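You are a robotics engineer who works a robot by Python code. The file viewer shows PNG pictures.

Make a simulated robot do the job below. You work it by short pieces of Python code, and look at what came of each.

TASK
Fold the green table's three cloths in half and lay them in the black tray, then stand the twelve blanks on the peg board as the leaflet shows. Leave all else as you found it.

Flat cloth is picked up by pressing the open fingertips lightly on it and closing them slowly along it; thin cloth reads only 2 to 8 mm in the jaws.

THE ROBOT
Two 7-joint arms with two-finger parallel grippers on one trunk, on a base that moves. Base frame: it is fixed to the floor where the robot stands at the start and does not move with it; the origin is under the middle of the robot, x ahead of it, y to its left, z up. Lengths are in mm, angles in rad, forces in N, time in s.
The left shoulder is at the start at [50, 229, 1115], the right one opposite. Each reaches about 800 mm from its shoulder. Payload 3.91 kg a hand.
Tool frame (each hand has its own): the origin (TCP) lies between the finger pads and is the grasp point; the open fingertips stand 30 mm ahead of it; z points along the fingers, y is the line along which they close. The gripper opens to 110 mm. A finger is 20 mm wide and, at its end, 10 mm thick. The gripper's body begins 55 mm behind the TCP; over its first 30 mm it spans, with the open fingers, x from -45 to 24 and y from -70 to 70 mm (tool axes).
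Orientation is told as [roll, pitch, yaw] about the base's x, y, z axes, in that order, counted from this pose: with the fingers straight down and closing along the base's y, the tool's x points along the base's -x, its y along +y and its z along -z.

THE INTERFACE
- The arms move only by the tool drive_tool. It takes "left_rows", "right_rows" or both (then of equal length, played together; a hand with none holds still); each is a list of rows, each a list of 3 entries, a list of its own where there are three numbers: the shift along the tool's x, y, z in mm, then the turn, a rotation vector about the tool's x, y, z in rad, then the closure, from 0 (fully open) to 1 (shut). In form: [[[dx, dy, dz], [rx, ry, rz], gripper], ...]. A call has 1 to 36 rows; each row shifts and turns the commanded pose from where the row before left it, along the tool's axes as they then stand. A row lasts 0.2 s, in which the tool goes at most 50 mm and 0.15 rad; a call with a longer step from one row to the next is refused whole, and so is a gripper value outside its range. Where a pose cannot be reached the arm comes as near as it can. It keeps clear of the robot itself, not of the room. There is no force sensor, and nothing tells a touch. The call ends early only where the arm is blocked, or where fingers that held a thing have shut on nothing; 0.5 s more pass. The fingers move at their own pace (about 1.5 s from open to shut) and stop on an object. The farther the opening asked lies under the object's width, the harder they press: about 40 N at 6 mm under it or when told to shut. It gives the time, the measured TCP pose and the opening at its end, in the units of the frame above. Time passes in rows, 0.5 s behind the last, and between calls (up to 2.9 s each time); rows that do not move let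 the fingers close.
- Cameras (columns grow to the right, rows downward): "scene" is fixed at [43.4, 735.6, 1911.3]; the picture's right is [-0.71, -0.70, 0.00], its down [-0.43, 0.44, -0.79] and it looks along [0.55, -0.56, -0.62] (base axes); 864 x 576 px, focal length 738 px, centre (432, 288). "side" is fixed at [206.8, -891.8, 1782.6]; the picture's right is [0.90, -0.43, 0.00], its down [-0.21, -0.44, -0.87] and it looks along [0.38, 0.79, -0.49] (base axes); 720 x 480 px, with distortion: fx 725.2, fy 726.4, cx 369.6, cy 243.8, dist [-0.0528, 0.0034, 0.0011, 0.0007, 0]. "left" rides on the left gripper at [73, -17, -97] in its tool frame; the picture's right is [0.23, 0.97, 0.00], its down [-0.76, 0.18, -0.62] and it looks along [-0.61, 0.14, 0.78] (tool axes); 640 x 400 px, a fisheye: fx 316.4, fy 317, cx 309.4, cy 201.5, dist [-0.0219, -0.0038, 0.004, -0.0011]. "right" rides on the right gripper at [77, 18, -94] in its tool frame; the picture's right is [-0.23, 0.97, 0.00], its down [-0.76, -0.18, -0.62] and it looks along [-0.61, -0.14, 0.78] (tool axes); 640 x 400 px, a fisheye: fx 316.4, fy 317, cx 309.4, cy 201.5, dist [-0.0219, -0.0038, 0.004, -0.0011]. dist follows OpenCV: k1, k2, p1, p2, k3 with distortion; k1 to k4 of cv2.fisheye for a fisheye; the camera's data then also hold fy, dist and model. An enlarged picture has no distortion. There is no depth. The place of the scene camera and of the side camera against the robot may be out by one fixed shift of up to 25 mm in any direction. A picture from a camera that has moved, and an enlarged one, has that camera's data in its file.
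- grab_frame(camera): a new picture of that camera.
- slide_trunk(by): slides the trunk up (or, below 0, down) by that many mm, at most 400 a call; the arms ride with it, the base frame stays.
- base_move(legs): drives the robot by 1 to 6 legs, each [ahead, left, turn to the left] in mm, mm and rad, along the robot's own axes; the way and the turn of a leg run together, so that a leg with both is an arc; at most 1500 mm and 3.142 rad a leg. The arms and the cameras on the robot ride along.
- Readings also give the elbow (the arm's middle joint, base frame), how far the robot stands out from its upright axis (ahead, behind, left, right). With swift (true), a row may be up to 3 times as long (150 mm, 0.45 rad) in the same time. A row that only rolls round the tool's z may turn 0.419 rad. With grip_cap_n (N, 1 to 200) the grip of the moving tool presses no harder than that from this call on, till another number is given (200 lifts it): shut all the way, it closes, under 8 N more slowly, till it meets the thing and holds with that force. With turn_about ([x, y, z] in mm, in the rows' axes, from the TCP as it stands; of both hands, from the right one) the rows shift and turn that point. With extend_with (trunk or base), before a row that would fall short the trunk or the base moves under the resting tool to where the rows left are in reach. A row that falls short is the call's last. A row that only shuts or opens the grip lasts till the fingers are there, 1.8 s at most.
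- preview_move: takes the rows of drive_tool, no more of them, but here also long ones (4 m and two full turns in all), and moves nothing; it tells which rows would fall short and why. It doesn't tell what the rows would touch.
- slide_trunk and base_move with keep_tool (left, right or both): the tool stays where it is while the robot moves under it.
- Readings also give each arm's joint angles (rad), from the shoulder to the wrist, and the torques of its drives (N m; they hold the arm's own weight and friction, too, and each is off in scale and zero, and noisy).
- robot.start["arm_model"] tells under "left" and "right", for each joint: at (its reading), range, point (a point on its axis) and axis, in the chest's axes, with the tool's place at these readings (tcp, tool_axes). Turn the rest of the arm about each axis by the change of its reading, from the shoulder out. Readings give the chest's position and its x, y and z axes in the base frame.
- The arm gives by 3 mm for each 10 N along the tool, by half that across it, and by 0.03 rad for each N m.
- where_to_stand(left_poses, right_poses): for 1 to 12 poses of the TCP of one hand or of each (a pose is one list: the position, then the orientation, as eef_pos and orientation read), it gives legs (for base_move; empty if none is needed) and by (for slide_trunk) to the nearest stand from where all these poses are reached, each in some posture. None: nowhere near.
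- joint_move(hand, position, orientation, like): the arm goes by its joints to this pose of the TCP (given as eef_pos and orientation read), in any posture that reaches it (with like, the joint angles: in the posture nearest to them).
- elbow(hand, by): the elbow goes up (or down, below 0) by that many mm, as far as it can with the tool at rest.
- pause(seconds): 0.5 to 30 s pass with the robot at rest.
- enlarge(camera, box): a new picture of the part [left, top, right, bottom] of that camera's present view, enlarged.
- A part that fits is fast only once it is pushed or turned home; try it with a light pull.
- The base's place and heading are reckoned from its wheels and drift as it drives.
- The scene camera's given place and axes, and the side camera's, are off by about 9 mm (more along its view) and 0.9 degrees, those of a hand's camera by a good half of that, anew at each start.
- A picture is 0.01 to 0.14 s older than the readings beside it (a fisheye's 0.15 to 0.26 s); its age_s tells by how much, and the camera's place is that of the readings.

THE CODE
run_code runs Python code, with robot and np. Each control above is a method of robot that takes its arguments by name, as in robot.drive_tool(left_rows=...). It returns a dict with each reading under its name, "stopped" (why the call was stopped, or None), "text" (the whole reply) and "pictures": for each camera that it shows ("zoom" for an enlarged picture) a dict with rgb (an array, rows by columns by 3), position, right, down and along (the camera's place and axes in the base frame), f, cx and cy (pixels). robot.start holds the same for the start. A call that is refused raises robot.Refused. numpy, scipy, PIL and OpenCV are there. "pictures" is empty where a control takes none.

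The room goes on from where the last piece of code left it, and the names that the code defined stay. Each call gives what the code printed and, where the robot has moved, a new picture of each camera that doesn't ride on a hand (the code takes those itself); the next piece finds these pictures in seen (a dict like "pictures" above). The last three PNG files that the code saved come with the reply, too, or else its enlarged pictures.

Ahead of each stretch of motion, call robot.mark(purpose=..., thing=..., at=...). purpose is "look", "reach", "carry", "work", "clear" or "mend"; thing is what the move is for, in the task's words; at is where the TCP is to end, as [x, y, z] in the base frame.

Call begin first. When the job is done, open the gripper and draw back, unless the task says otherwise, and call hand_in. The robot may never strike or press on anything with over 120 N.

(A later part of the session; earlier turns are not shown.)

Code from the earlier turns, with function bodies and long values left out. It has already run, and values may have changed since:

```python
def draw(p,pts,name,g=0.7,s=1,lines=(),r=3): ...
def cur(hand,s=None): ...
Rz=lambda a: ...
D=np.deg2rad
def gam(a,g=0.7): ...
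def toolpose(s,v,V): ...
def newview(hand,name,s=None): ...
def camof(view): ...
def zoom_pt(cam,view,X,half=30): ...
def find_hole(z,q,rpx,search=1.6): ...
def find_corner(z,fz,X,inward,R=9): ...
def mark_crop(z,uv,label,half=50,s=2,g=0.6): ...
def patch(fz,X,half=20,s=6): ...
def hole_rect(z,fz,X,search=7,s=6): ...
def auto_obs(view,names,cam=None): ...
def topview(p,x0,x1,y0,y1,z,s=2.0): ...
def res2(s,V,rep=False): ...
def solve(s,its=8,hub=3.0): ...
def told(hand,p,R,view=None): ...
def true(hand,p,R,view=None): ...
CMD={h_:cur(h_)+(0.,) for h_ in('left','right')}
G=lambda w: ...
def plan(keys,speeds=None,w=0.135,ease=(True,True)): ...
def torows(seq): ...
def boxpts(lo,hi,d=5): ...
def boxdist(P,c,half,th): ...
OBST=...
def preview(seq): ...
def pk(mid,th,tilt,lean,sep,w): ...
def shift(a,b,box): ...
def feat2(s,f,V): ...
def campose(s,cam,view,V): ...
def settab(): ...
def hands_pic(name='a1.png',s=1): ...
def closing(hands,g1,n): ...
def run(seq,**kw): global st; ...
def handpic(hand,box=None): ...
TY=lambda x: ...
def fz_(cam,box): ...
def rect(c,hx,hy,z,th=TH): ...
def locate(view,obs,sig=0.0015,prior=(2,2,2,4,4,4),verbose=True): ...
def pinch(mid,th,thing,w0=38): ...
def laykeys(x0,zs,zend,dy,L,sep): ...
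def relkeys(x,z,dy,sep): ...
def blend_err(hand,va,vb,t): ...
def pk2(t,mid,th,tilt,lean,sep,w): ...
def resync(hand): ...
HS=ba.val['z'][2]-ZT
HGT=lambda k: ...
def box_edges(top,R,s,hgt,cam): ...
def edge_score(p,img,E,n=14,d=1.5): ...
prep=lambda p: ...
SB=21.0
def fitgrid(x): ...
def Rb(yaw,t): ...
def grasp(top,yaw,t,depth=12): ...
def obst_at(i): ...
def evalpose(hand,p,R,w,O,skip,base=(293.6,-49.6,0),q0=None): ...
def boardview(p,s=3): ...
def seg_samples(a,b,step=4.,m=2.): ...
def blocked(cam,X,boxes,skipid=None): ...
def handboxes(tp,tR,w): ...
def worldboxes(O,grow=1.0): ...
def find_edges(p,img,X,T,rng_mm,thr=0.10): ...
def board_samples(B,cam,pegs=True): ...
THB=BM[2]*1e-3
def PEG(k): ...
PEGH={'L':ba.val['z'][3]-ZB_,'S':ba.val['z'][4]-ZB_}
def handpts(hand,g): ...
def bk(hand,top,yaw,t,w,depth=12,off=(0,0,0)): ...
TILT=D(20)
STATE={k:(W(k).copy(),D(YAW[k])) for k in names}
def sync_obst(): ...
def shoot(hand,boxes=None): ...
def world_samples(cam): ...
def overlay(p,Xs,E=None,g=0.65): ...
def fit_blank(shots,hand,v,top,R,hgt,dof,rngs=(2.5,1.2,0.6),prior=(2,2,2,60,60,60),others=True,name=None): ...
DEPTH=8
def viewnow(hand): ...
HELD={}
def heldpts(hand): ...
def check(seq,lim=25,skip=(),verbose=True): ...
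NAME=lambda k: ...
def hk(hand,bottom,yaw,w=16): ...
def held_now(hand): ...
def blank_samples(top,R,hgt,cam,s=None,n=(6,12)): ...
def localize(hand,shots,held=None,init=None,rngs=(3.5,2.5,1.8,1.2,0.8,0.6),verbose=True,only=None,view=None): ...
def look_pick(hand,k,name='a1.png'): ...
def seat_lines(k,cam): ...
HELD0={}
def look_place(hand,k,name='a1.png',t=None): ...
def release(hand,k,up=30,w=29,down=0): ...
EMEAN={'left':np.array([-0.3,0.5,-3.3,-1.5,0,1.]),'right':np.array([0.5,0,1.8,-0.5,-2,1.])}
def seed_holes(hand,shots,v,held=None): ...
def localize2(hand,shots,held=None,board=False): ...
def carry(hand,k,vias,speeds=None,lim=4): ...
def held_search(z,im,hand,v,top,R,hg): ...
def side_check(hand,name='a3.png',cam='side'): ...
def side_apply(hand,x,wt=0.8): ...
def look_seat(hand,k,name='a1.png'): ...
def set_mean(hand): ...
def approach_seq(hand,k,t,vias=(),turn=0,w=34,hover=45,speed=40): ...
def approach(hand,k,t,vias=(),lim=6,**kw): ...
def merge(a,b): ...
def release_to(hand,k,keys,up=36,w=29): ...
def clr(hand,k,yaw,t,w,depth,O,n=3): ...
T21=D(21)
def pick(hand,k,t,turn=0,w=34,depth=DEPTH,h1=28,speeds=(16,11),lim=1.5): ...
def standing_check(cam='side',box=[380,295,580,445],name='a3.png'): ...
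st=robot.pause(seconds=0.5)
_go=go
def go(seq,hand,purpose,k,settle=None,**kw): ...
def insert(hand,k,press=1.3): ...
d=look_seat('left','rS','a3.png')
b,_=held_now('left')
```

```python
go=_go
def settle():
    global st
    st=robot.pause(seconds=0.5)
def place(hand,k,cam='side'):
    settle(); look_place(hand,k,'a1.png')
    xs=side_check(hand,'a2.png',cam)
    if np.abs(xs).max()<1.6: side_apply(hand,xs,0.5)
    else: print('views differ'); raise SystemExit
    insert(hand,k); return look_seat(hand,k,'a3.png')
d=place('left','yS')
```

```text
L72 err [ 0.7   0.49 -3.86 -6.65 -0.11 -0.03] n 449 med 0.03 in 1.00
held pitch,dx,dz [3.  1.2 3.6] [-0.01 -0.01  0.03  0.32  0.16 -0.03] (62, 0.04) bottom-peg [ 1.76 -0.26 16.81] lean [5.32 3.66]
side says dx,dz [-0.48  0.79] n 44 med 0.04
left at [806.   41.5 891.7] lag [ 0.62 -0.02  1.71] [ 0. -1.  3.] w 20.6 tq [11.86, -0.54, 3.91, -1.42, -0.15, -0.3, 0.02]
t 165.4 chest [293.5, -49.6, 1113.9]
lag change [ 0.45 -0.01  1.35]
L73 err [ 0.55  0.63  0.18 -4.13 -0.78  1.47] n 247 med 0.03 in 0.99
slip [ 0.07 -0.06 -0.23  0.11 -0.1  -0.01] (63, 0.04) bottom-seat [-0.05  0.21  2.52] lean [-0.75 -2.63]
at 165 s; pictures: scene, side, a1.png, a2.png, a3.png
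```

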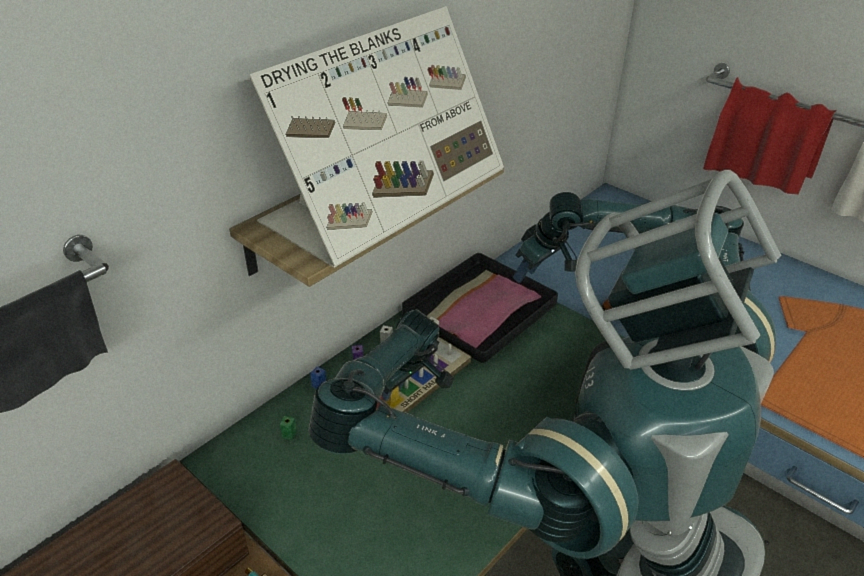

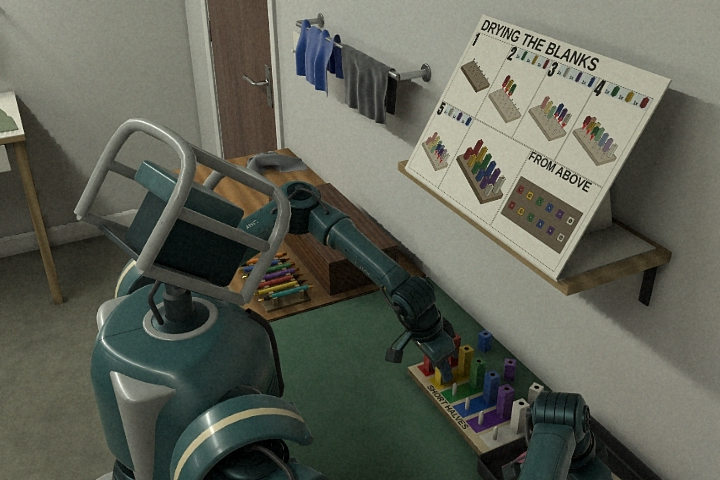

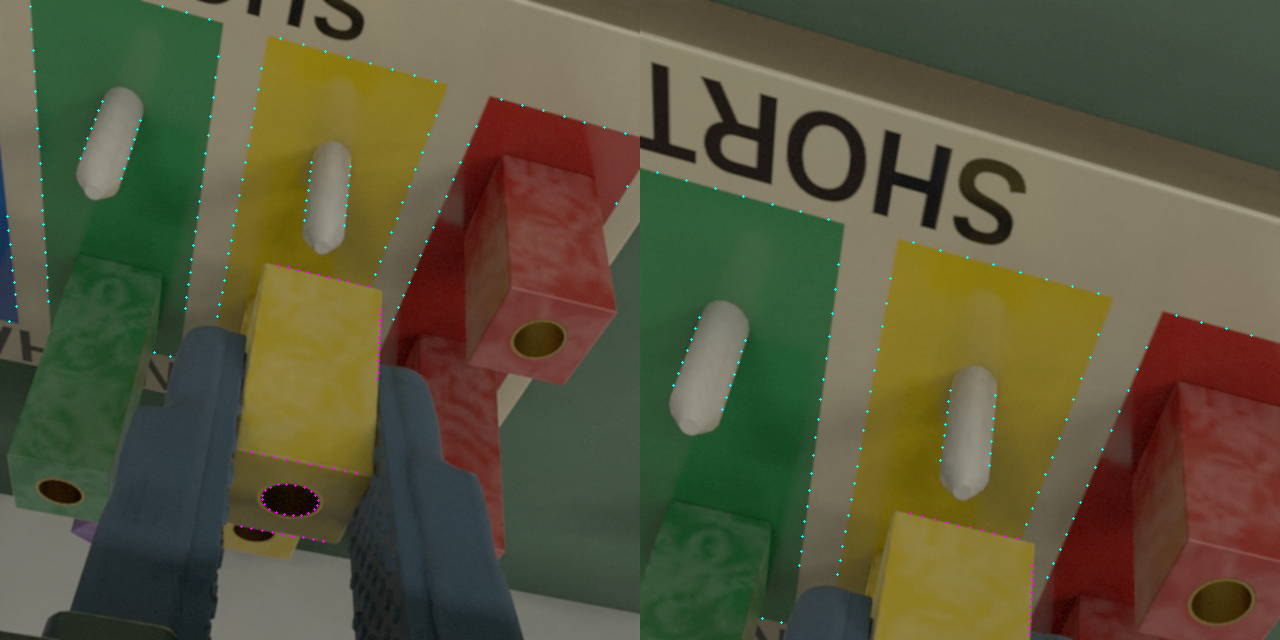

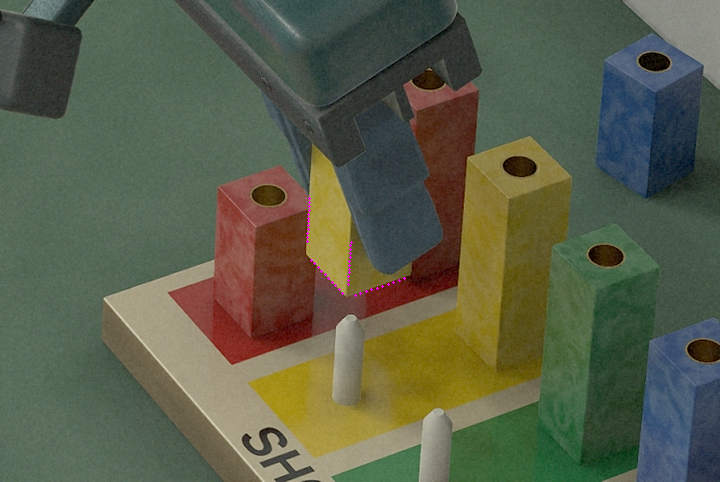

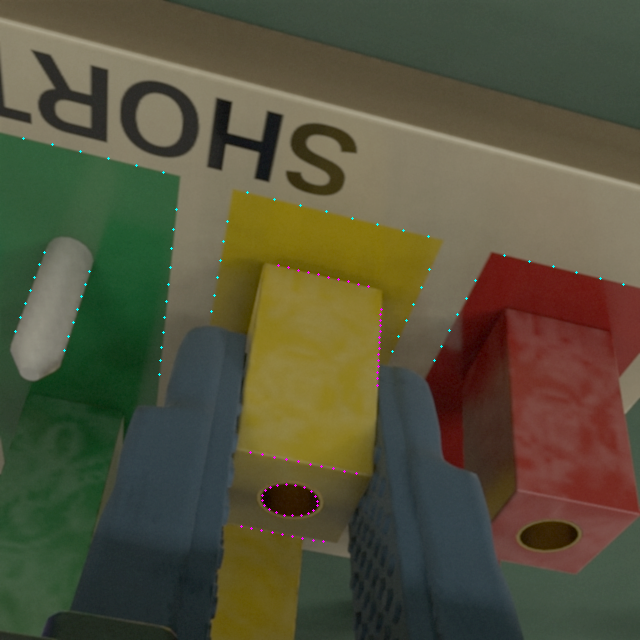

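```python
EMEAN['left']=np.array([0.4,0.5,-4.0,-4.5,-2,0.])
release('left','yS',up=38)
approach('left','gS',TILT,[[812,110,940],[860,200,935]],hover=40)
settle(); look_pick('left','gS')
pick('left','gS',TILT)
b,_=held_now('left')
carry('left','gS',[b+[0,0,32],[845,190,884],[812,120,896],[811,40,899],[812,4,897]],speeds=[24,32,38,36,22,10],lim=6)
d=place('left','gS')
```

```text
left at [805.2  41.5 928. ] lag [-0.18 -0.02  0.01] [ 0.  1. -2.] w 28.6 tq [12.65, -0.24, 4.37, -2.06, -0.19, -0.24, -0.03]
t 167.0 chest [293.8, -49.6, 1113.9]
7 rows; near: {'left rS': (11.9, -0.5), 'left yS': (11.8, -0.5), 'left rL': (15.5, 2), 'left gS': (17.6, 6)}
left at [891.  229.4 919.5] lag [0.58 1.08 0.11] [ 0.  3. -1.] w 33.6 tq [14.35, -1.12, 4.35, -1.99, -0.08, -0.15, -0.04]
t 168.8 chest [293.7, -49.6, 1114.1]
L74 err [ 1.27  1.44 -4.26 -1.1   2.16 -3.76] holes 2 med 0.16 tries 1
gS moved by [ 0.08  0.19  0.    0.    0.   30.53] (118, 0.12)
5 rows; near: {'left gS': (6.5, 4)}
left at [889.7 228.  879.3] lag [-0.02  0.57 -0.35] [-3.  1. -3.] w 20.7 tq [14.16, -0.7, 4.12, -1.87, -0.13, -0.2, -0.01]
t 171.0 chest [293.7, -49.6, 1114.1]
12 rows; near: {'held rS': (13.0, 5.5), 'held yS': (14.9, 8.5), 'held peg_gS': (12.8, 11), 'left yS': (22.0, 11)}
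left at [807.9  -2.3 937.9] lag [0.18 0.13 0.23] [4. 0. 0.] w 20.6 tq [13.48, 0.45, 4.38, -2.0, -0.15, -0.24, -0.01]
t 173.9 chest [293.7, -49.7, 1113.4]
L75 err [ 0.48  0.55 -4.14 -2.36 -1.43 -1.06] n 435 med 0.03 in 0.99
held pitch,dx,dz [ 9.   1.5 -0.3] [-0.    0.02 -0.03 -9.02  3.45  0.03] (65, 0.06) bottom-peg [ 1.25  0.01 12.55] lean [13.19  6.49]
side says dx,dz [-0.76  1.21] n 46 med 0.05
left at [807.   -2.6 895. ] lag [0.72 0.12 1.06] [-3. -5.  1.] w 20.6 tq [10.9, -0.92, 3.69, -0.19, 0.53, -0.32, -0.03]
t 176.1 chest [293.8, -49.6, 1113.4]
lag change [ 0.5  -0.08  0.95]
L76 err [ 0.58  0.2  -0.01 -7.78 -4.04 -0.42] n 252 med 0.04 in 0.99
slip [-0.01 -0.04 -0.19  0.24 -3.42  0.03] (65, 0.02) bottom-seat [ 0.32 -0.64  2.66] lean [-6.04  5.18]
at 176 s; pictures: scene, side, a1.png, a2.png, a3.png
```

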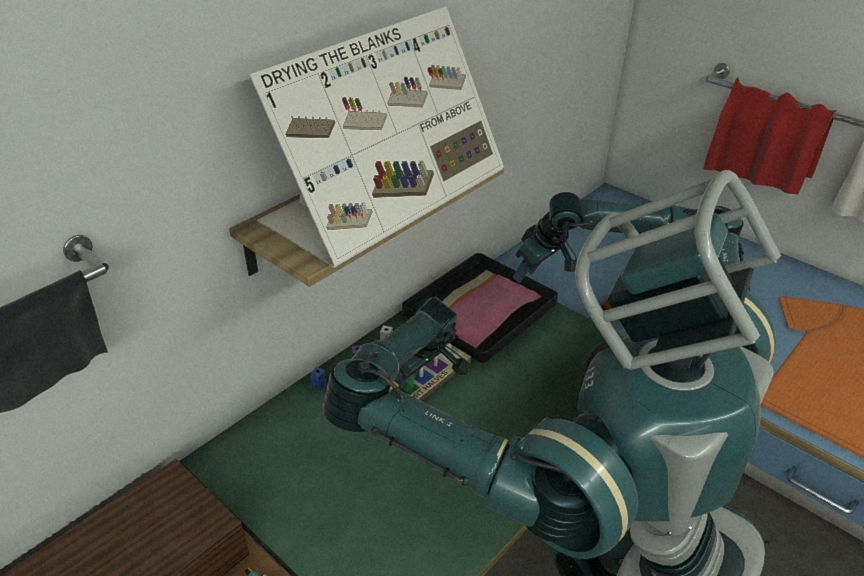

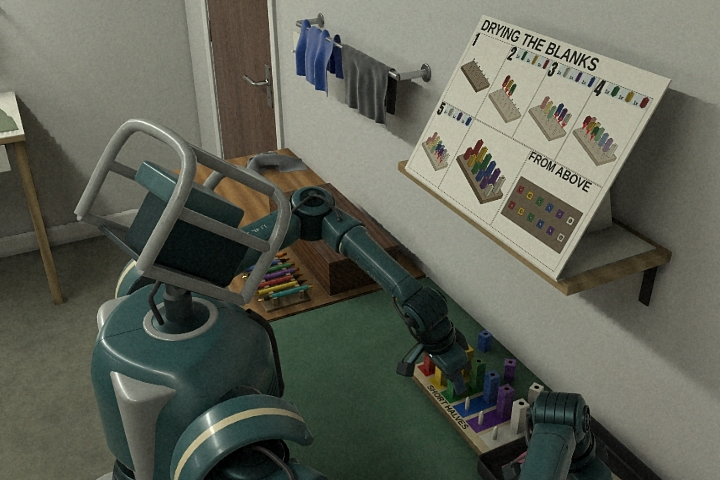

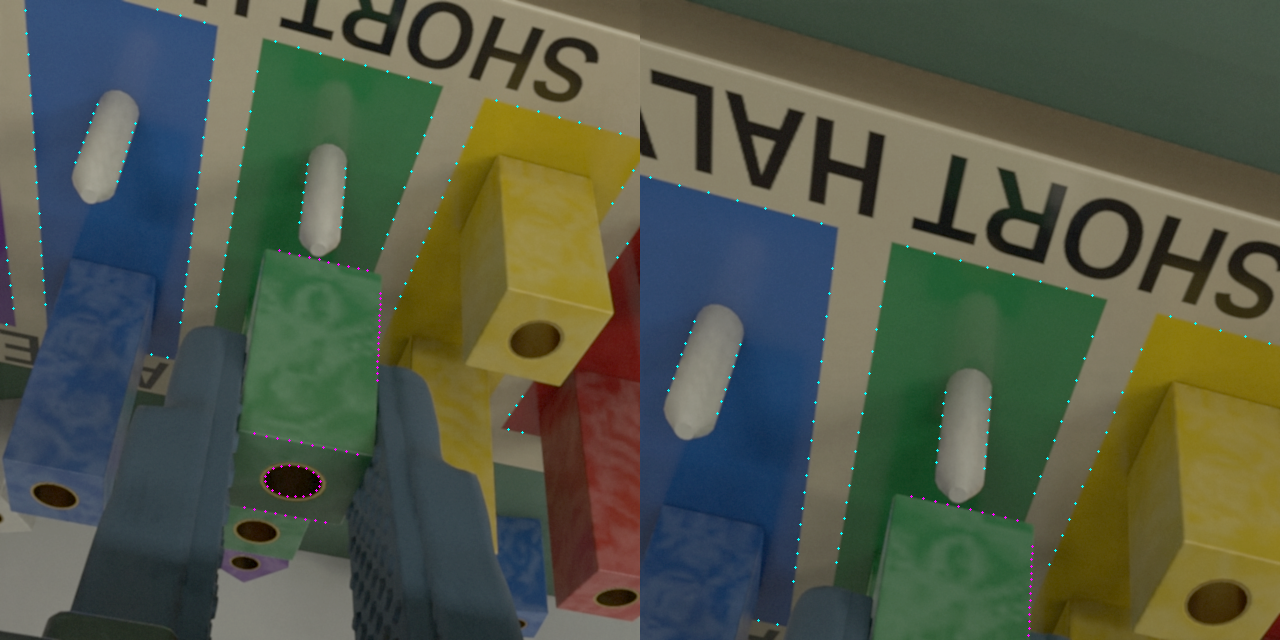

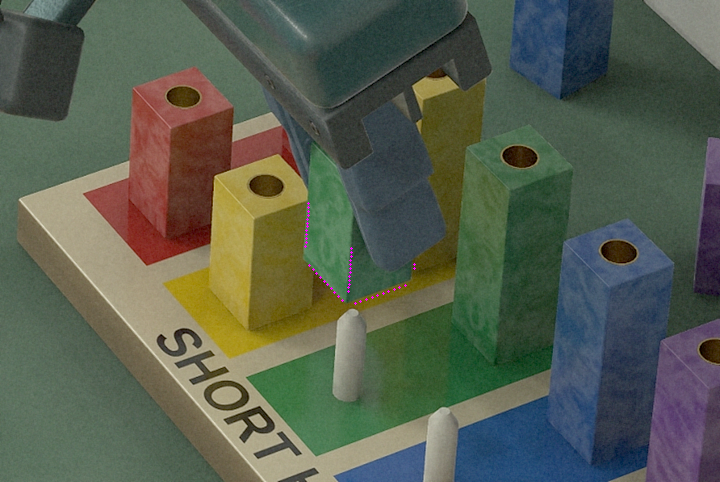

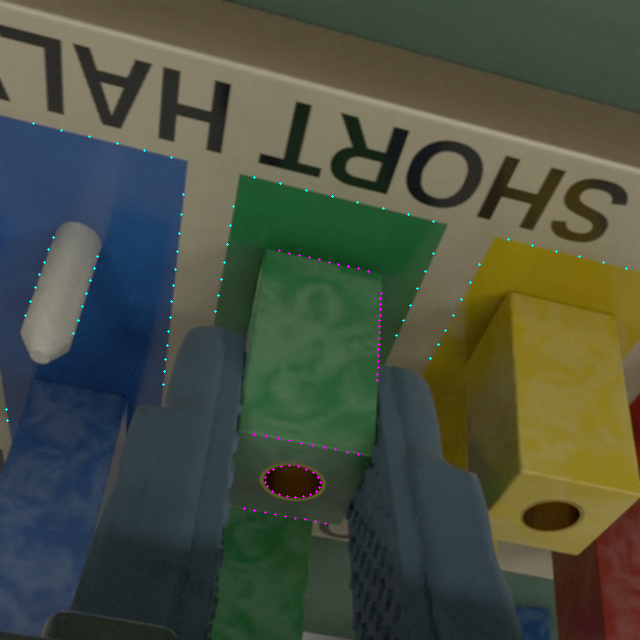

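```python
release('left','gS',up=40)
approach('left','bS',T21,[[828,20,954],[915,85,955],[945,104,940]],hover=38)
settle(); look_pick('left','bS')
pick('left','bS',T21)
b,_=held_now('left')
carry('left','bS',[b+[0,0,42],[935,90,912],[866,15,920],[819,-40,902]],speeds=[22,28,36,30,12],lim=6)
d=place('left','bS')
O=dict(OBST); O['bS']=(PEG('bS')+[0,0,HS/2],[10.5,10.5,HS/2],THB)
for hand,k,turn in(('left','pS',0),('left','pS',np.pi/2),('right','pS',0),('left','wS',0),('right','wS',0)):
    for t in(18,22,26,30): print(hand,k,round(turn,1),t,clr(hand,k,STATE[k][1]+turn,D(t),32,6,O))
```

```text
left at [806.   -3.2 933.8] lag [-0.28 -0.48 -0.14] [2. 1. 1.] w 29.5 tq [12.89, -0.29, 4.24, -2.31, -0.23, -0.21, -0.02]
t 177.7 chest [293.7, -49.7, 1114.0]
7 rows; near: {'left gL': (17.3, 1.5), 'left yL': (17.5, 2), 'left rL': (17.7, 2), 'left bS': (15.7, 6)}
left at [950.8 106.  916.7] lag [ 0.22 -0.2  -0.56] [-1.  2. -5.] w 33.4 tq [16.33, 0.25, 3.49, -1.74, -0.19, -0.34, 0.02]
t 179.4 chest [293.7, -49.6, 1114.0]
L77 err [ 0.99  1.15 -4.67  5.14  2.88 -2.35] holes 2 med 0.10 tries 1
bS moved by [ 0.13  0.11  0.    0.    0.   17.35] (118, 0.1)
5 rows; near: {'left bS': (6.5, 4)}
left at [950.5 104.9 879.8] lag [ 0.37 -0.66 -0.13] [ 2. -4. -0.] w 20.6 tq [16.06, 0.16, 3.56, -1.3, -0.09, -0.3, 0.03]
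t 182.1 chest [293.7, -49.7, 1114.0]
12 rows; near: {'left table': (21.9, -0.5), 'left arm shelf': (17.1, 5), 'held yL': (13.5, 5.5), 'held gL': (10.0, 7.5), 'left shelf': (21.7, 6), 'held bL': (10.9, 8), 'held peg_bS': (12.6, 11), 'left gS': (21.8, 11)}
left at [808.7 -46.9 937.5] lag [ 0.22 -0.51 -0.07] [ 2. -0.  5.] w 20.6 tq [13.42, 0.14, 4.3, -2.65, -0.19, -0.19, -0.02]
t 184.9 chest [293.8, -49.9, 1112.9]
L78 err [ 0.01  0.09 -4.46 -4.6  -2.13  1.25] n 398 med 0.03 in 0.97
held pitch,dx,dz [ 9.   1.5 -0.3] [-0.04  0.02  0.04  0.93  0.32 -0.04] (65, 0.04) bottom-peg [ 0.97 -0.48 12.23] lean [ 9.13 -1.05]
side says dx,dz [-0.49 -0.21] n 45 med 0.14
left at [807.7 -46.2 895.3] lag [ 0.23 -0.17  0.48] [-4.  2. -4.] w 20.6 tq [12.69, 0.11, 3.94, -1.34, -0.21, -0.26, 0.03]
t 187.3 chest [293.7, -49.9, 1113.0]
lag change [0.07 0.15 0.39]
L79 err [-0.05  0.39 -2.73 -9.49  1.55 -4.61] n 214 med 0.04 in 0.95
slip [ 0.15 -0.03  0.22  0.43  0.16 -0.02] (65, 0.03) bottom-seat [-0.09  0.01  0.62] lean [3.83 4.45]
left pS 0 18 (array([ 0.25,  0.96, -2.97]), np.float64(20.0), [(17.0, 'gL'), (18.6, 'table'), (23.5, 'wall')])
left pS 0 22 (array([ 0.28,  1.02, -2.97]), np.float64(9.3), [(13.6, 'gL'), (18.3, 'table'), (20.3, 'rL')])
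left pS 0 26 (array([ 0.3 ,  1.08, -2.97]), np.float64(1.7), [(10.0, 'gL'), (12.4, 'rL'), (18.0, 'table')])
left pS 0 30 (array([ 0.34,  1.13, -2.96]), np.float64(0.0), [(6.2, 'gL'), (6.9, 'rL'), (17.8, 'table')])
left pS 1.6 18 (array([-0.24,  0.29, -1.66]), np.float64(0.1), [(13.6, 'wall'), (16.9, 'gL'), (18.6, 'table')])
left pS 1.6 22 (array([-0.21,  0.38, -1.57]), np.float64(0.1), [(13.6, 'gL'), (16.9, 'wall'), (18.3, 'table')])
left pS 1.6 26 (array([-0.21,  0.44, -1.5 ]), np.float64(0.1), [(10.0, 'gL'), (12.0, 'pL'), (18.0, 'table')])
left pS 1.6 30 (array([-0.22,  0.48, -1.45]), np.float64(0.1), [(3.4, 'pL'), (6.2, 'gL'), (13.6, 'wL')])
right pS 0 18 (array([-0.28,  0.36, -1.72]), np.float64(91.9), [(17.0, 'gL'), (18.6, 'table'), (23.5, 'wall')])
right pS 0 22 (array([-0.3 ,  0.36, -1.69]), np.float64(104.3), [(13.6, 'gL'), (18.3, 'table'), (23.8, 'bL')])
right pS 0 26 (array([-0.37,  0.38, -1.68]), np.float64(15.8), [(10.0, 'gL'), (16.5, 'rL'), (18.0, 'table')])
right pS 0 30 (array([-0.37,  0.42, -1.63]), np.float64(14.7), [(6.2, 'gL'), (8.0, 'rL'), (17.8, 'table')])
left wS 0 18 (array([-0.36,  0.25, -2.03]), np.float64(47.8), [(17.6, 'bL'), (18.6, 'table'), (26.3, 'pL')])
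left wS 0 22 (array([-0.37,  0.25, -2.  ]), np.float64(0.4), [(13.6, 'bL'), (18.2, 'table'), (21.1, 'pL')])
left wS 0 26 (array([-0.31,  0.44, -1.85]), np.float64(0.0), [(10.0, 'bL'), (15.4, 'wL'), (15.8, 'pL')])
left wS 0 30 (array([-0.27,  0.55, -1.74]), np.float64(0.1), [(6.1, 'bL'), (10.6, 'pL'), (11.7, 'wL')])
right wS 0 18 (array([ 0.08,  0.8 , -2.85]), np.float64(0.0), [(17.6, 'bL'), (18.6, 'table'), (26.3, 'pL')])
right wS 0 22 (array([ 0.14,  0.92, -2.77]), np.float64(0.2), [(13.6, 'bL'), (18.2, 'table'), (21.1, 'pL')])
right wS 0 26 (array([ 0.19,  1.02, -2.7 ]), np.float64(0.1), [(10.0, 'bL'), (15.8, 'pL'), (18.0, 'table')])
right wS 0 30 (array([ 0.23,  1.1 , -2.61]), np.float64(0.0), [(6.1, 'bL'), (10.6, 'pL'), (17.8, 'table')])
at 187 s; pictures: scene, side, a1.png, a2.png, a3.png
```

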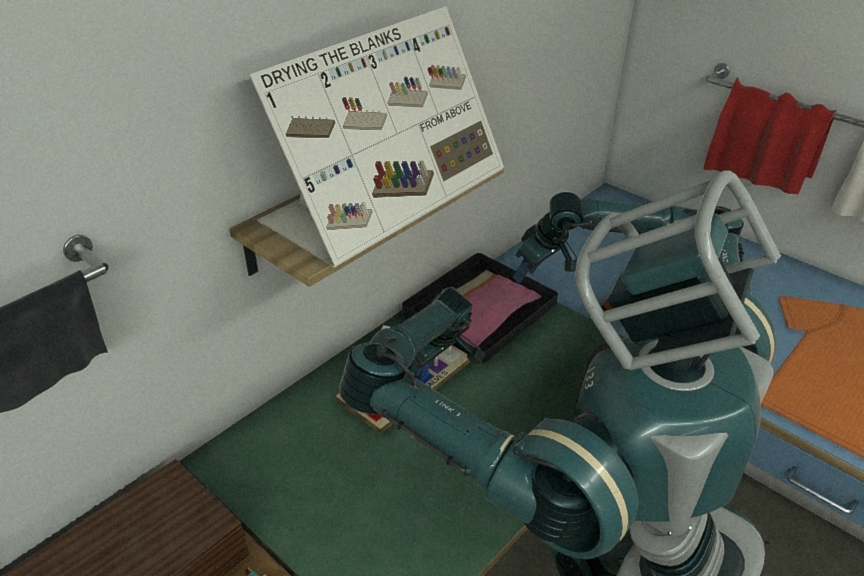

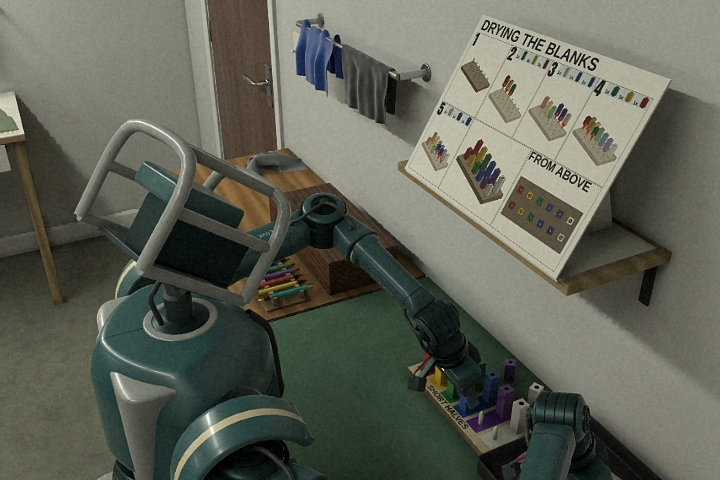

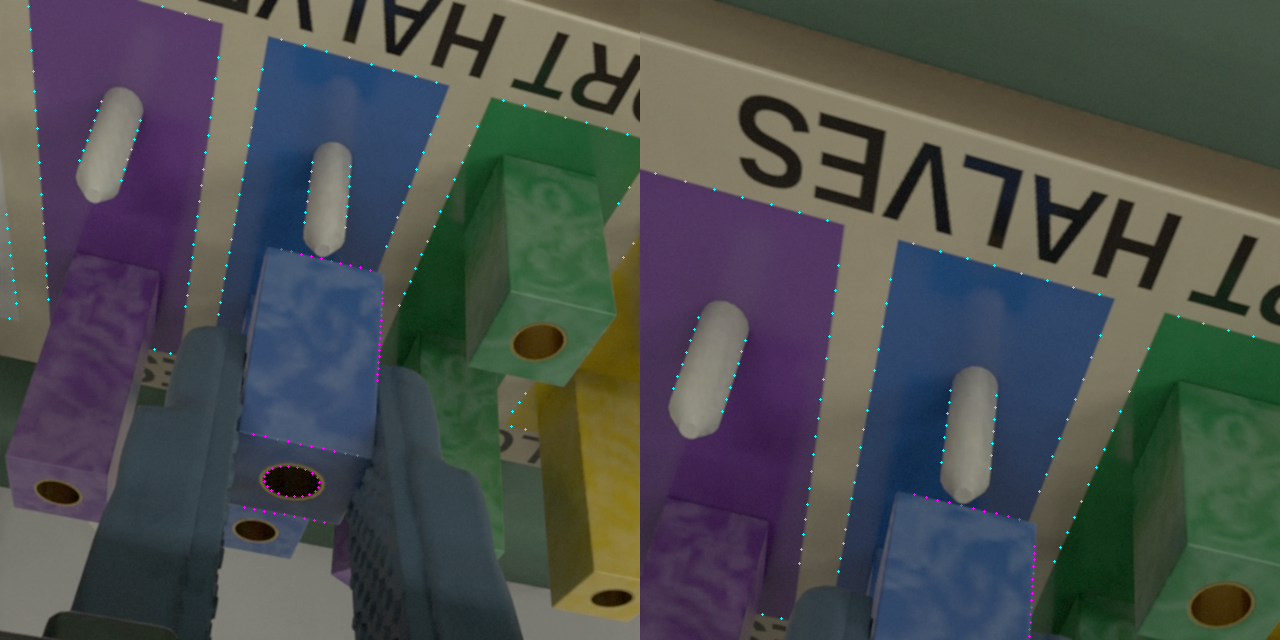

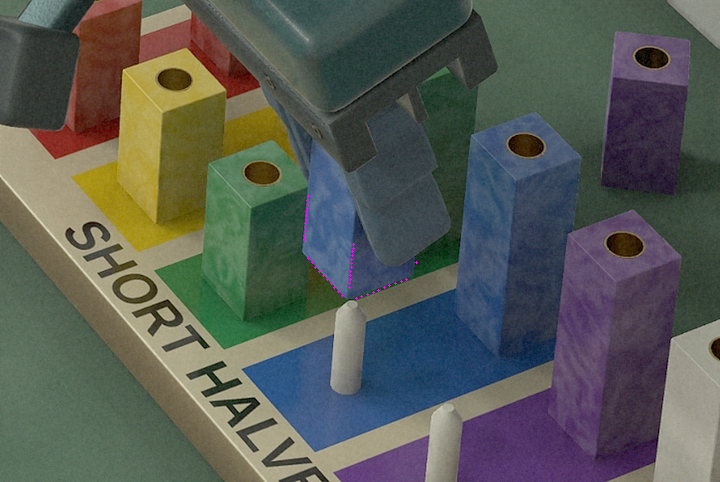

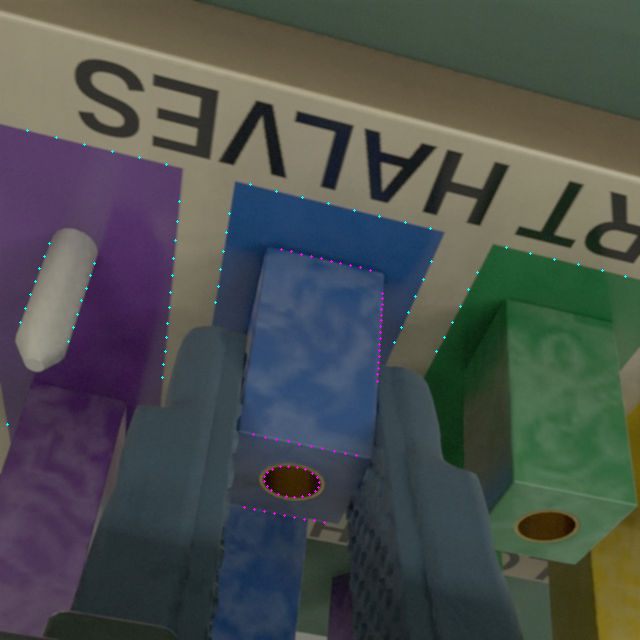

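```python
T24=D(24)
release('left','bS',up=40)
seq=approach_seq('left','pS',T24,[[828,-35,954],[912,-8,955],[938,0,940]],turn=np.pi/2,hover=38)
test=seq+[bk('left',STATE['pS'][0],STATE['pS'][1]+np.pi/2,T24,34,6,off=(0,0,z)) for z in(15,0,40,85)]
wv=check(test,20)
if preview(test) and all(d>5 for kk,(d,i) in wv.items() if i>0.6):
    go(seq,'left','reach','pS'); resync('left')
    settle(); look_pick('left','pS')
```

```text
left at [806.9 -45.9 934.6] lag [-0.57  0.13 -0.22] [-4.  2. -4.] w 29.5 tq [13.12, -0.03, 4.22, -2.53, -0.23, -0.22, -0.02]
t 188.9 chest [293.8, -49.9, 1112.9]
12 rows; near: {'left bL': (17.3, 1.5), 'left gL': (11.8, 9), 'left wall': (18.5, 7), 'left pS': (6.5, 9.5), 'left table': (18.1, 9), 'left pL': (16.2, 9)}
every row is in reach
left at [944.5   2.6 917. ] lag [-0.05  0.99  0.09] [-3. -1.  1.] w 34.5 tq [16.3, -0.81, 1.94, -2.32, -0.18, -0.22, 0.01]
t 191.0 chest [293.7, -49.8, 1112.9]
L82 err [ 0.64  0.64 -4.79 -3.84 -5.3  -5.63] holes 0 med 0.21 tries 3
pS moved by [-0.03  0.09  0.    0.    0.   41.97] (118, 0.1)
at 191 s; pictures: scene, side, a1.png
```

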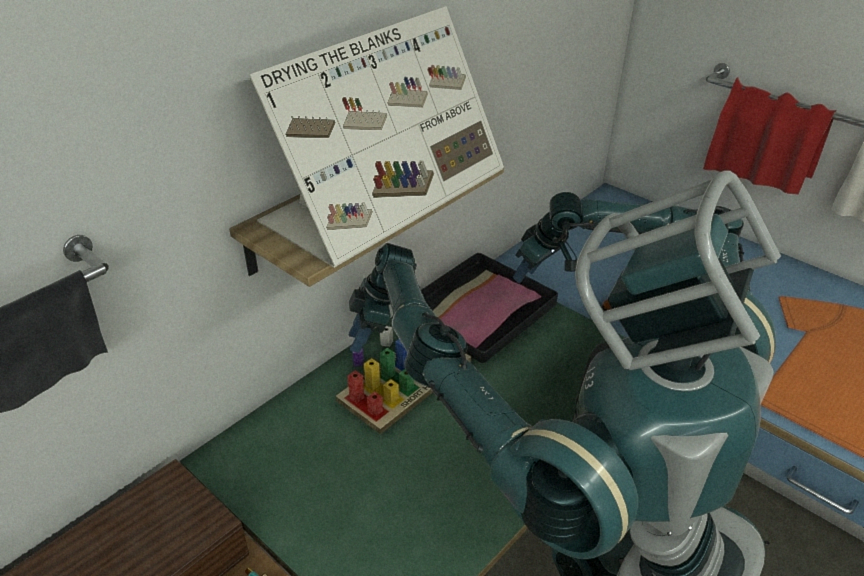

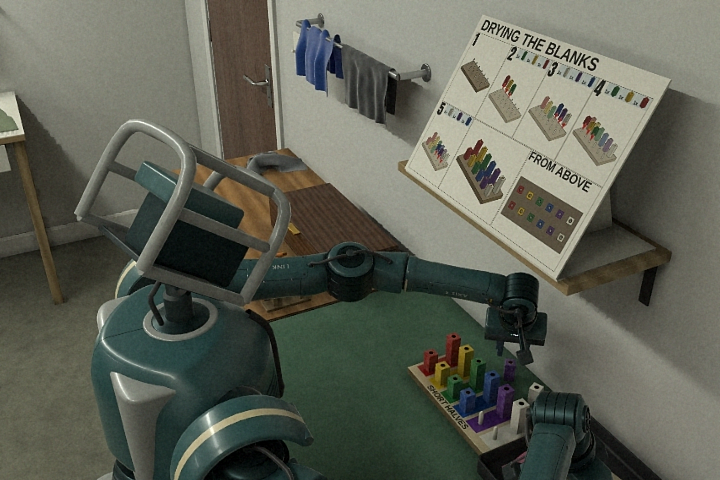

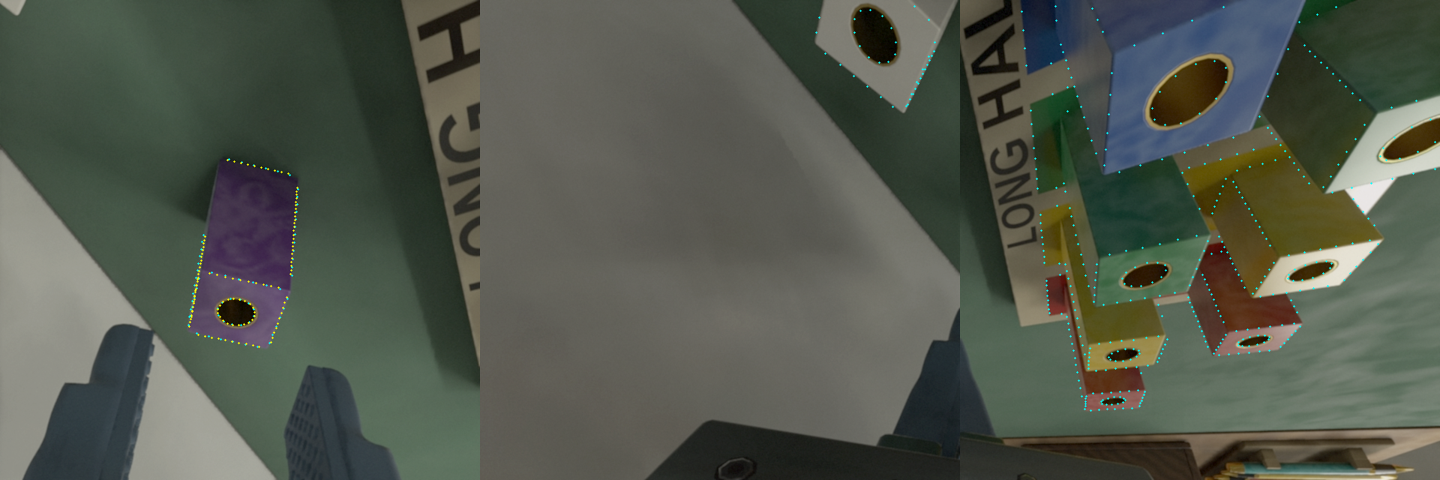

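```python
pick('left','pS',D(24.5),turn=np.pi/2,depth=6)
b,_=held_now('left')
carry('left','pS',[b+[0,0,45],[930,-8,912],[868,-55,920],[820,-85,902]],speeds=[22,28,36,30,12],lim=6)
d=place('left','pS')
```

```text
5 rows; near: {'left pS': (6.5, 4)}
left at [944.8   1.1 881.8] lag [ 0.36 -0.17  0.16] [ 1. -1. -3.] w 20.6 tq [16.06, -0.28, 0.67, -2.69, -0.25, -0.18, 0.0]
t 193.5 chest [293.8, -49.9, 1112.9]
13 rows; near: {'left wall': (17.0, -0.5), 'left gL': (17.1, -0.5), 'left pL': (21.4, -0.5), 'left arm shelf': (19.6, 6), 'held bL': (10.7, 8.5), 'held pL': (9.1, 9), 'held peg_pS': (12.6, 12)}
left at [808.8 -91.3 939.1] lag [ 0.23 -0.94 -0.07] [ 2. -3.  0.] w 20.6 tq [13.62, 0.4, 4.19, -2.58, -0.3, -0.17, 0.03]
t 196.4 chest [293.8, -49.7, 1113.7]
L83 err [ 0.11 -0.35 -4.44 -4.46 -3.18 -1.11] n 356 med 0.04 in 0.95
held pitch,dx,dz [ 9.    0.9  -0.75] [-0.05  0.03  0.03  0.35  0.23 -0.01] (68, 0.03) bottom-peg [ 0.5  -1.05 11.78] lean [ 7.31 -0.64]
side says dx,dz [-0.89  1.43] n 46 med 0.04
left at [808.9 -89.4 897.1] lag [0.65 0.16 1.06] [0. 1. 2.] w 20.6 tq [12.47, 0.66, 3.56, -1.43, -0.05, -0.31, 0.0]
t 198.8 chest [293.6, -49.7, 1113.8]
lag change [0.51 0.82 0.85]
L87 err [ 0.59  0.5  -1.67 -6.38 10.2  -1.77] n 180 med 0.07 in 0.92
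slip [ 0.29 -0.06 -0.56  0.7  -0.8   0.01] (68, 0.03) bottom-seat [0.13 0.71 0.81] lean [12.57  1.22]
at 199 s; pictures: scene, side, a1.png, a2.png, a3.png
```

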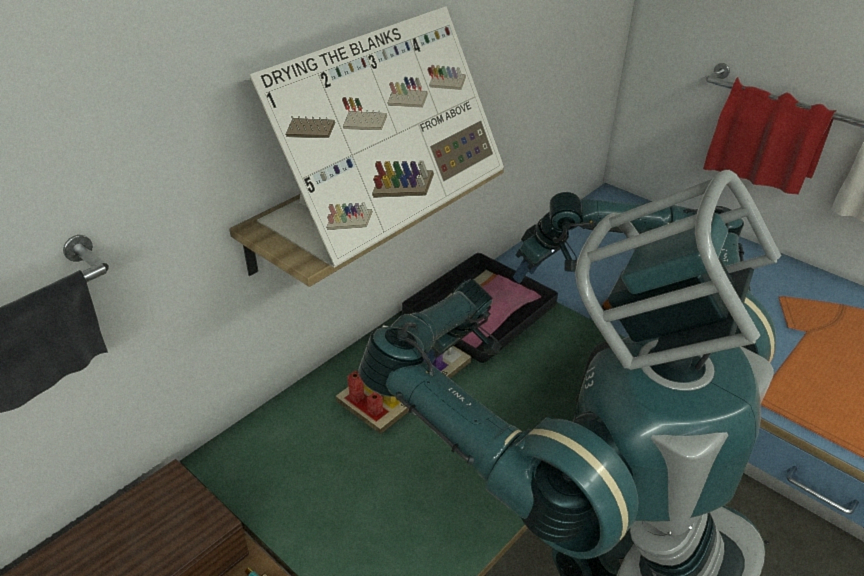

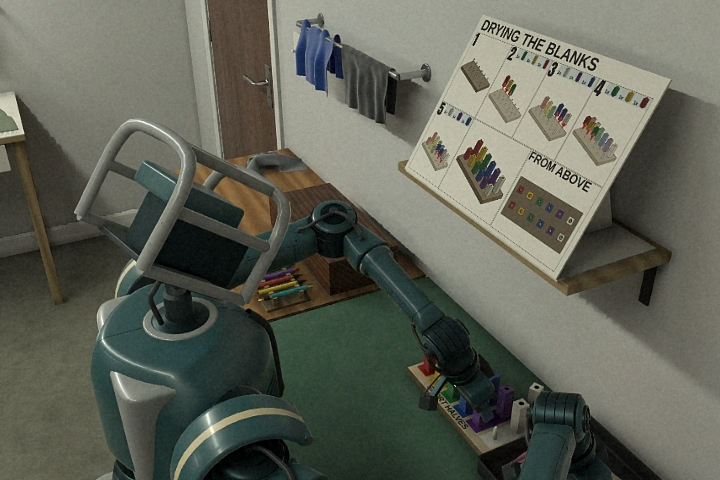

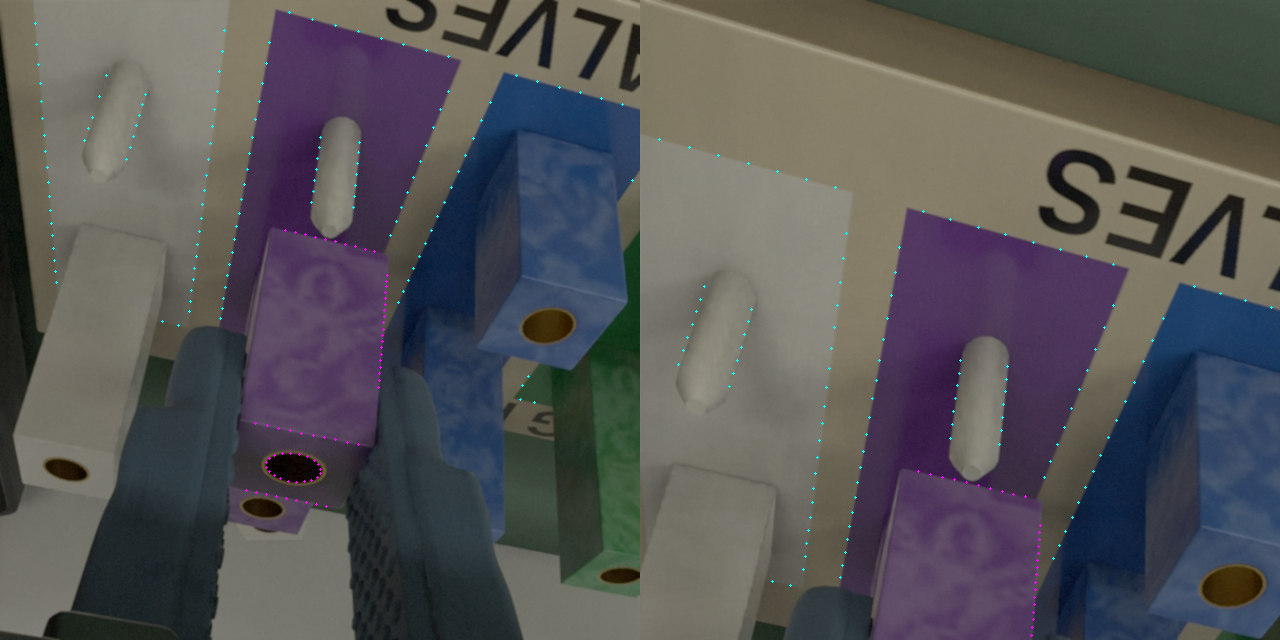

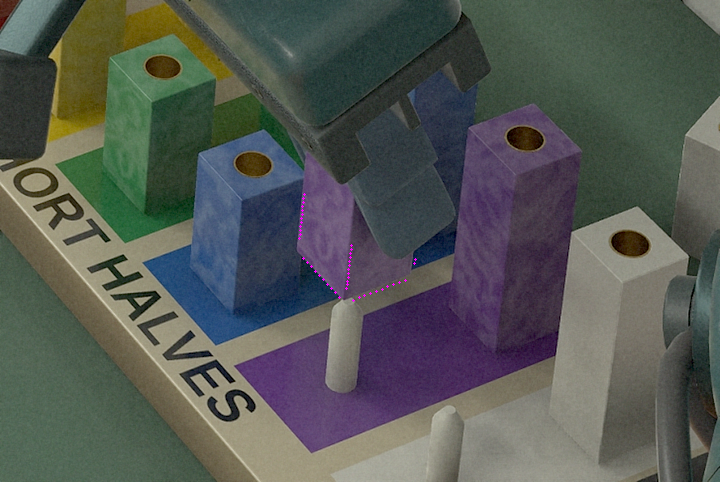

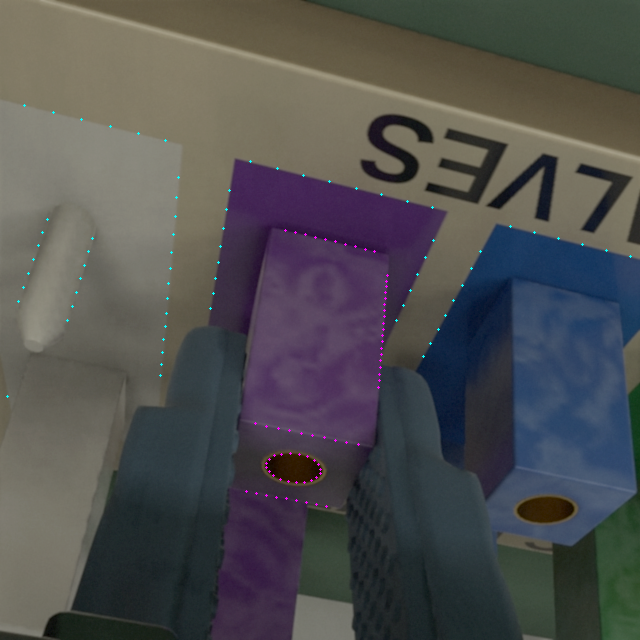

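```python
from PIL import Image
a=robot.grab_frame(camera='scene')['pictures']['scene']['rgb']; Image.fromarray(a).save('s1.png')
b=robot.grab_frame(camera='side')['pictures']['side']['rgb']; Image.fromarray(b).save('s2.png')
standing_check()
```

```text
at 199 s; pictures: s1.png, s2.png, a3.png
```

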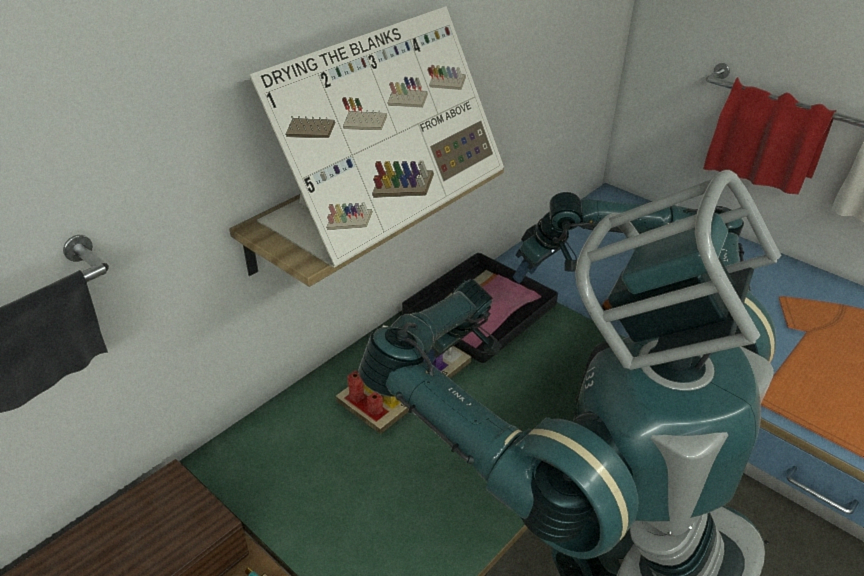

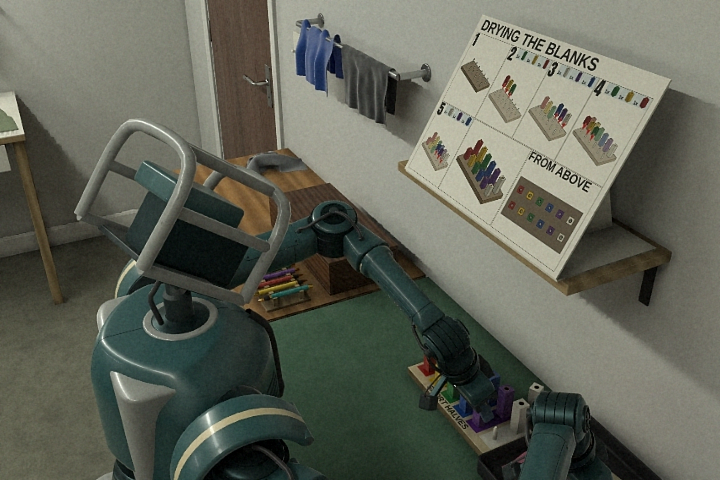

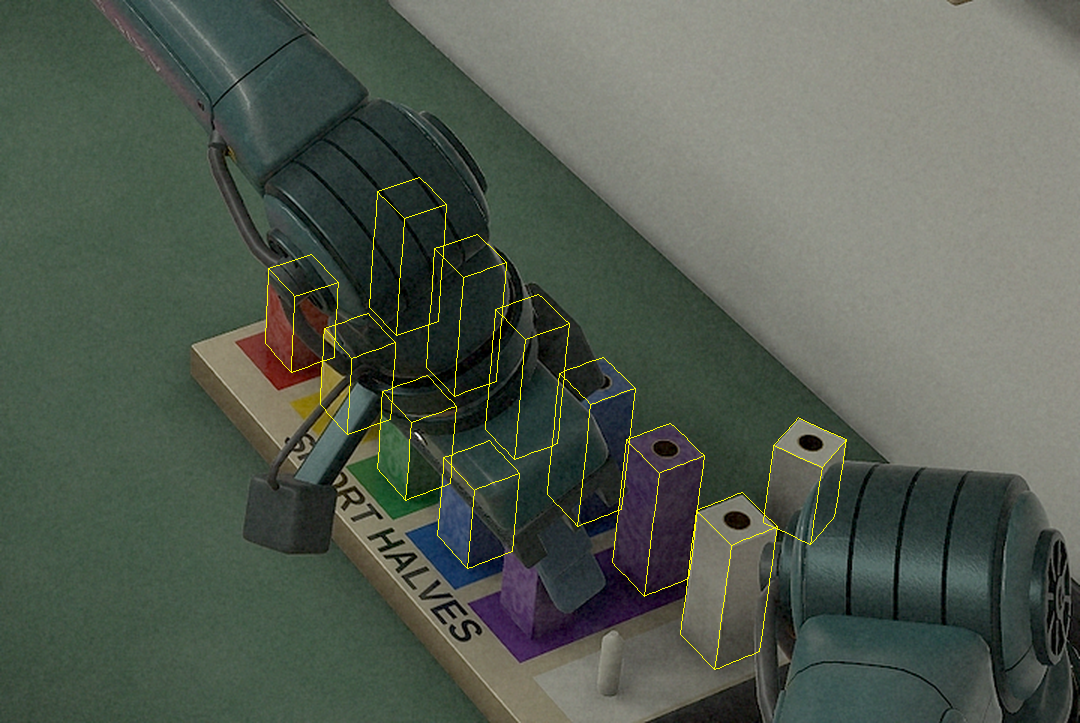

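```python
for t in (18,20,22,24,26):
    print(t,clr('right','wS',STATE['wS'][1],D(t),34,6,OBST))
print(robot.start['arm_model']['right'] if False else [ (j['range']) for j in robot.start['arm_model']['right']['joints']] if 'joints' in robot.start['arm_model']['right'] else robot.start['arm_model']['right'].keys())
keysL=[{'left':told('left',np.array([780.,-30,962]),Rb(0,D(22)))+(G(40),)},{'left':told('left',np.array([670.,200,1000]),Rb(0,D(15)))+(0.0,)}]
p,R,g=CMD['left']; 
sv=dict(HELD); HELD.clear(); CMD['left']=(p,R,G(29))
seq=[{'left':(p,R,G(29))}]+plan([{'left':(p+[0,0,36],R,G(29))}]+keysL,[14,40,40])
check(seq,30); print(preview(seq))
CMD['left']=(p,R,g); HELD.update(sv)
```

```text
18 (array([ 0.08,  0.8 , -2.85]), np.float64(0.0), [(17.6, 'bL'), (18.6, 'table'), (26.3, 'pL')])
20 (array([ 0.11,  0.86, -2.81]), np.float64(0.0), [(15.6, 'bL'), (18.4, 'table'), (23.7, 'pL')])
22 (array([ 0.14,  0.92, -2.77]), np.float64(0.2), [(13.6, 'bL'), (18.2, 'table'), (21.1, 'pL')])
24 (array([ 0.16,  0.97, -2.73]), np.float64(0.1), [(11.8, 'bL'), (18.1, 'table'), (18.4, 'pL')])
26 (array([ 0.19,  1.02, -2.7 ]), np.float64(0.1), [(10.0, 'bL'), (15.8, 'pL'), (18.0, 'table')])
dict_keys(['at', 'range', 'point', 'axis', 'slides', 'tcp', 'tool_axes'])
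13 rows; near: {'left board': (16.8, 0), 'left peg_bS': (15.0, -0.5), 'left peg_pS': (10.4, -0.5), 'left peg_wS': (14.9, -0.5), 'left bL': (28.8, 3), 'left pL': (27.8, 3), 'left wL': (28.7, -0.5), 'left bS': (3.8, 0)}
every row is in reach
True
at 199 s; pictures: scene, side
```

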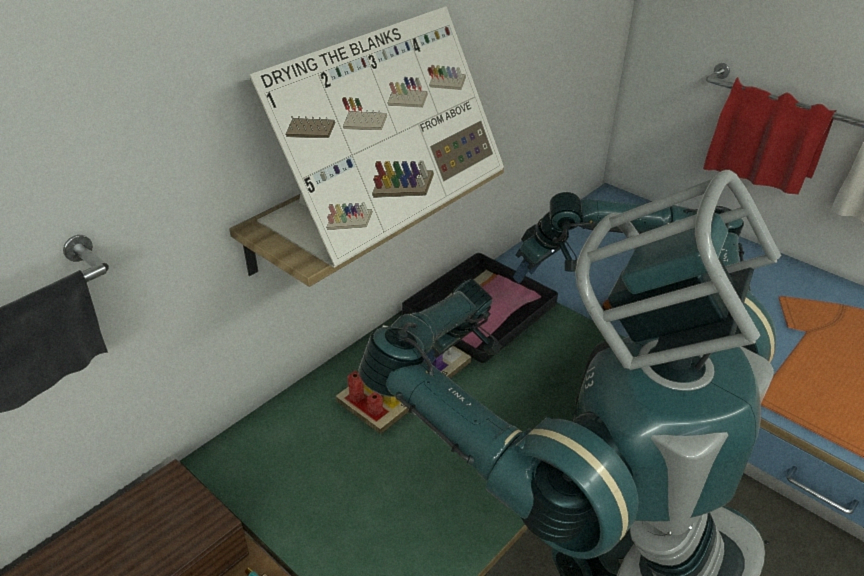

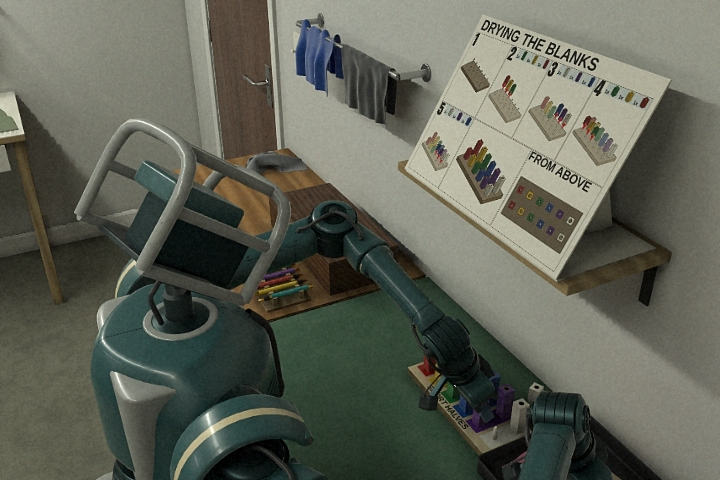

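```python
release_to('left','pS',keysL)
print(robot.start['arm_model']['right']['range'])
seq=approach_seq('right','wS',D(22),[[880,-230,962],[935,-115,950]],hover=38); check(seq,30); preview(seq)
standing_check()
```

```text
13 rows; near: {'left board': (16.8, 0), 'left peg_bS': (15.0, -0.5), 'left peg_pS': (10.4, -0.5), 'left peg_wS': (14.9, -0.5), 'left bS': (3.8, 0), 'left pS': (3.9, -0.5)}
left at [ 672.3  200.3 1004.6] lag [0.1  0.46 0.16] [-2. -4. -5.] w 110.0 tq [7.86, -2.87, 3.76, -2.53, -0.02, -0.18, -0.02]
t 202.1 chest [293.8, -49.8, 1113.8]
[[-1.15192, 2.96706], [-0.40143, 2.56563], [-2.56563, 2.56563], [0.03491, 2.51327], [-2.86234, 2.86234], [-2.00713, 2.00713], [-3.00197, 3.00197]]
10 rows; near: {'right shelf': (28.1, 3), 'right wS': (15.6, 9)}
every row is in reach
at 202 s; pictures: scene, side, a3.png
```

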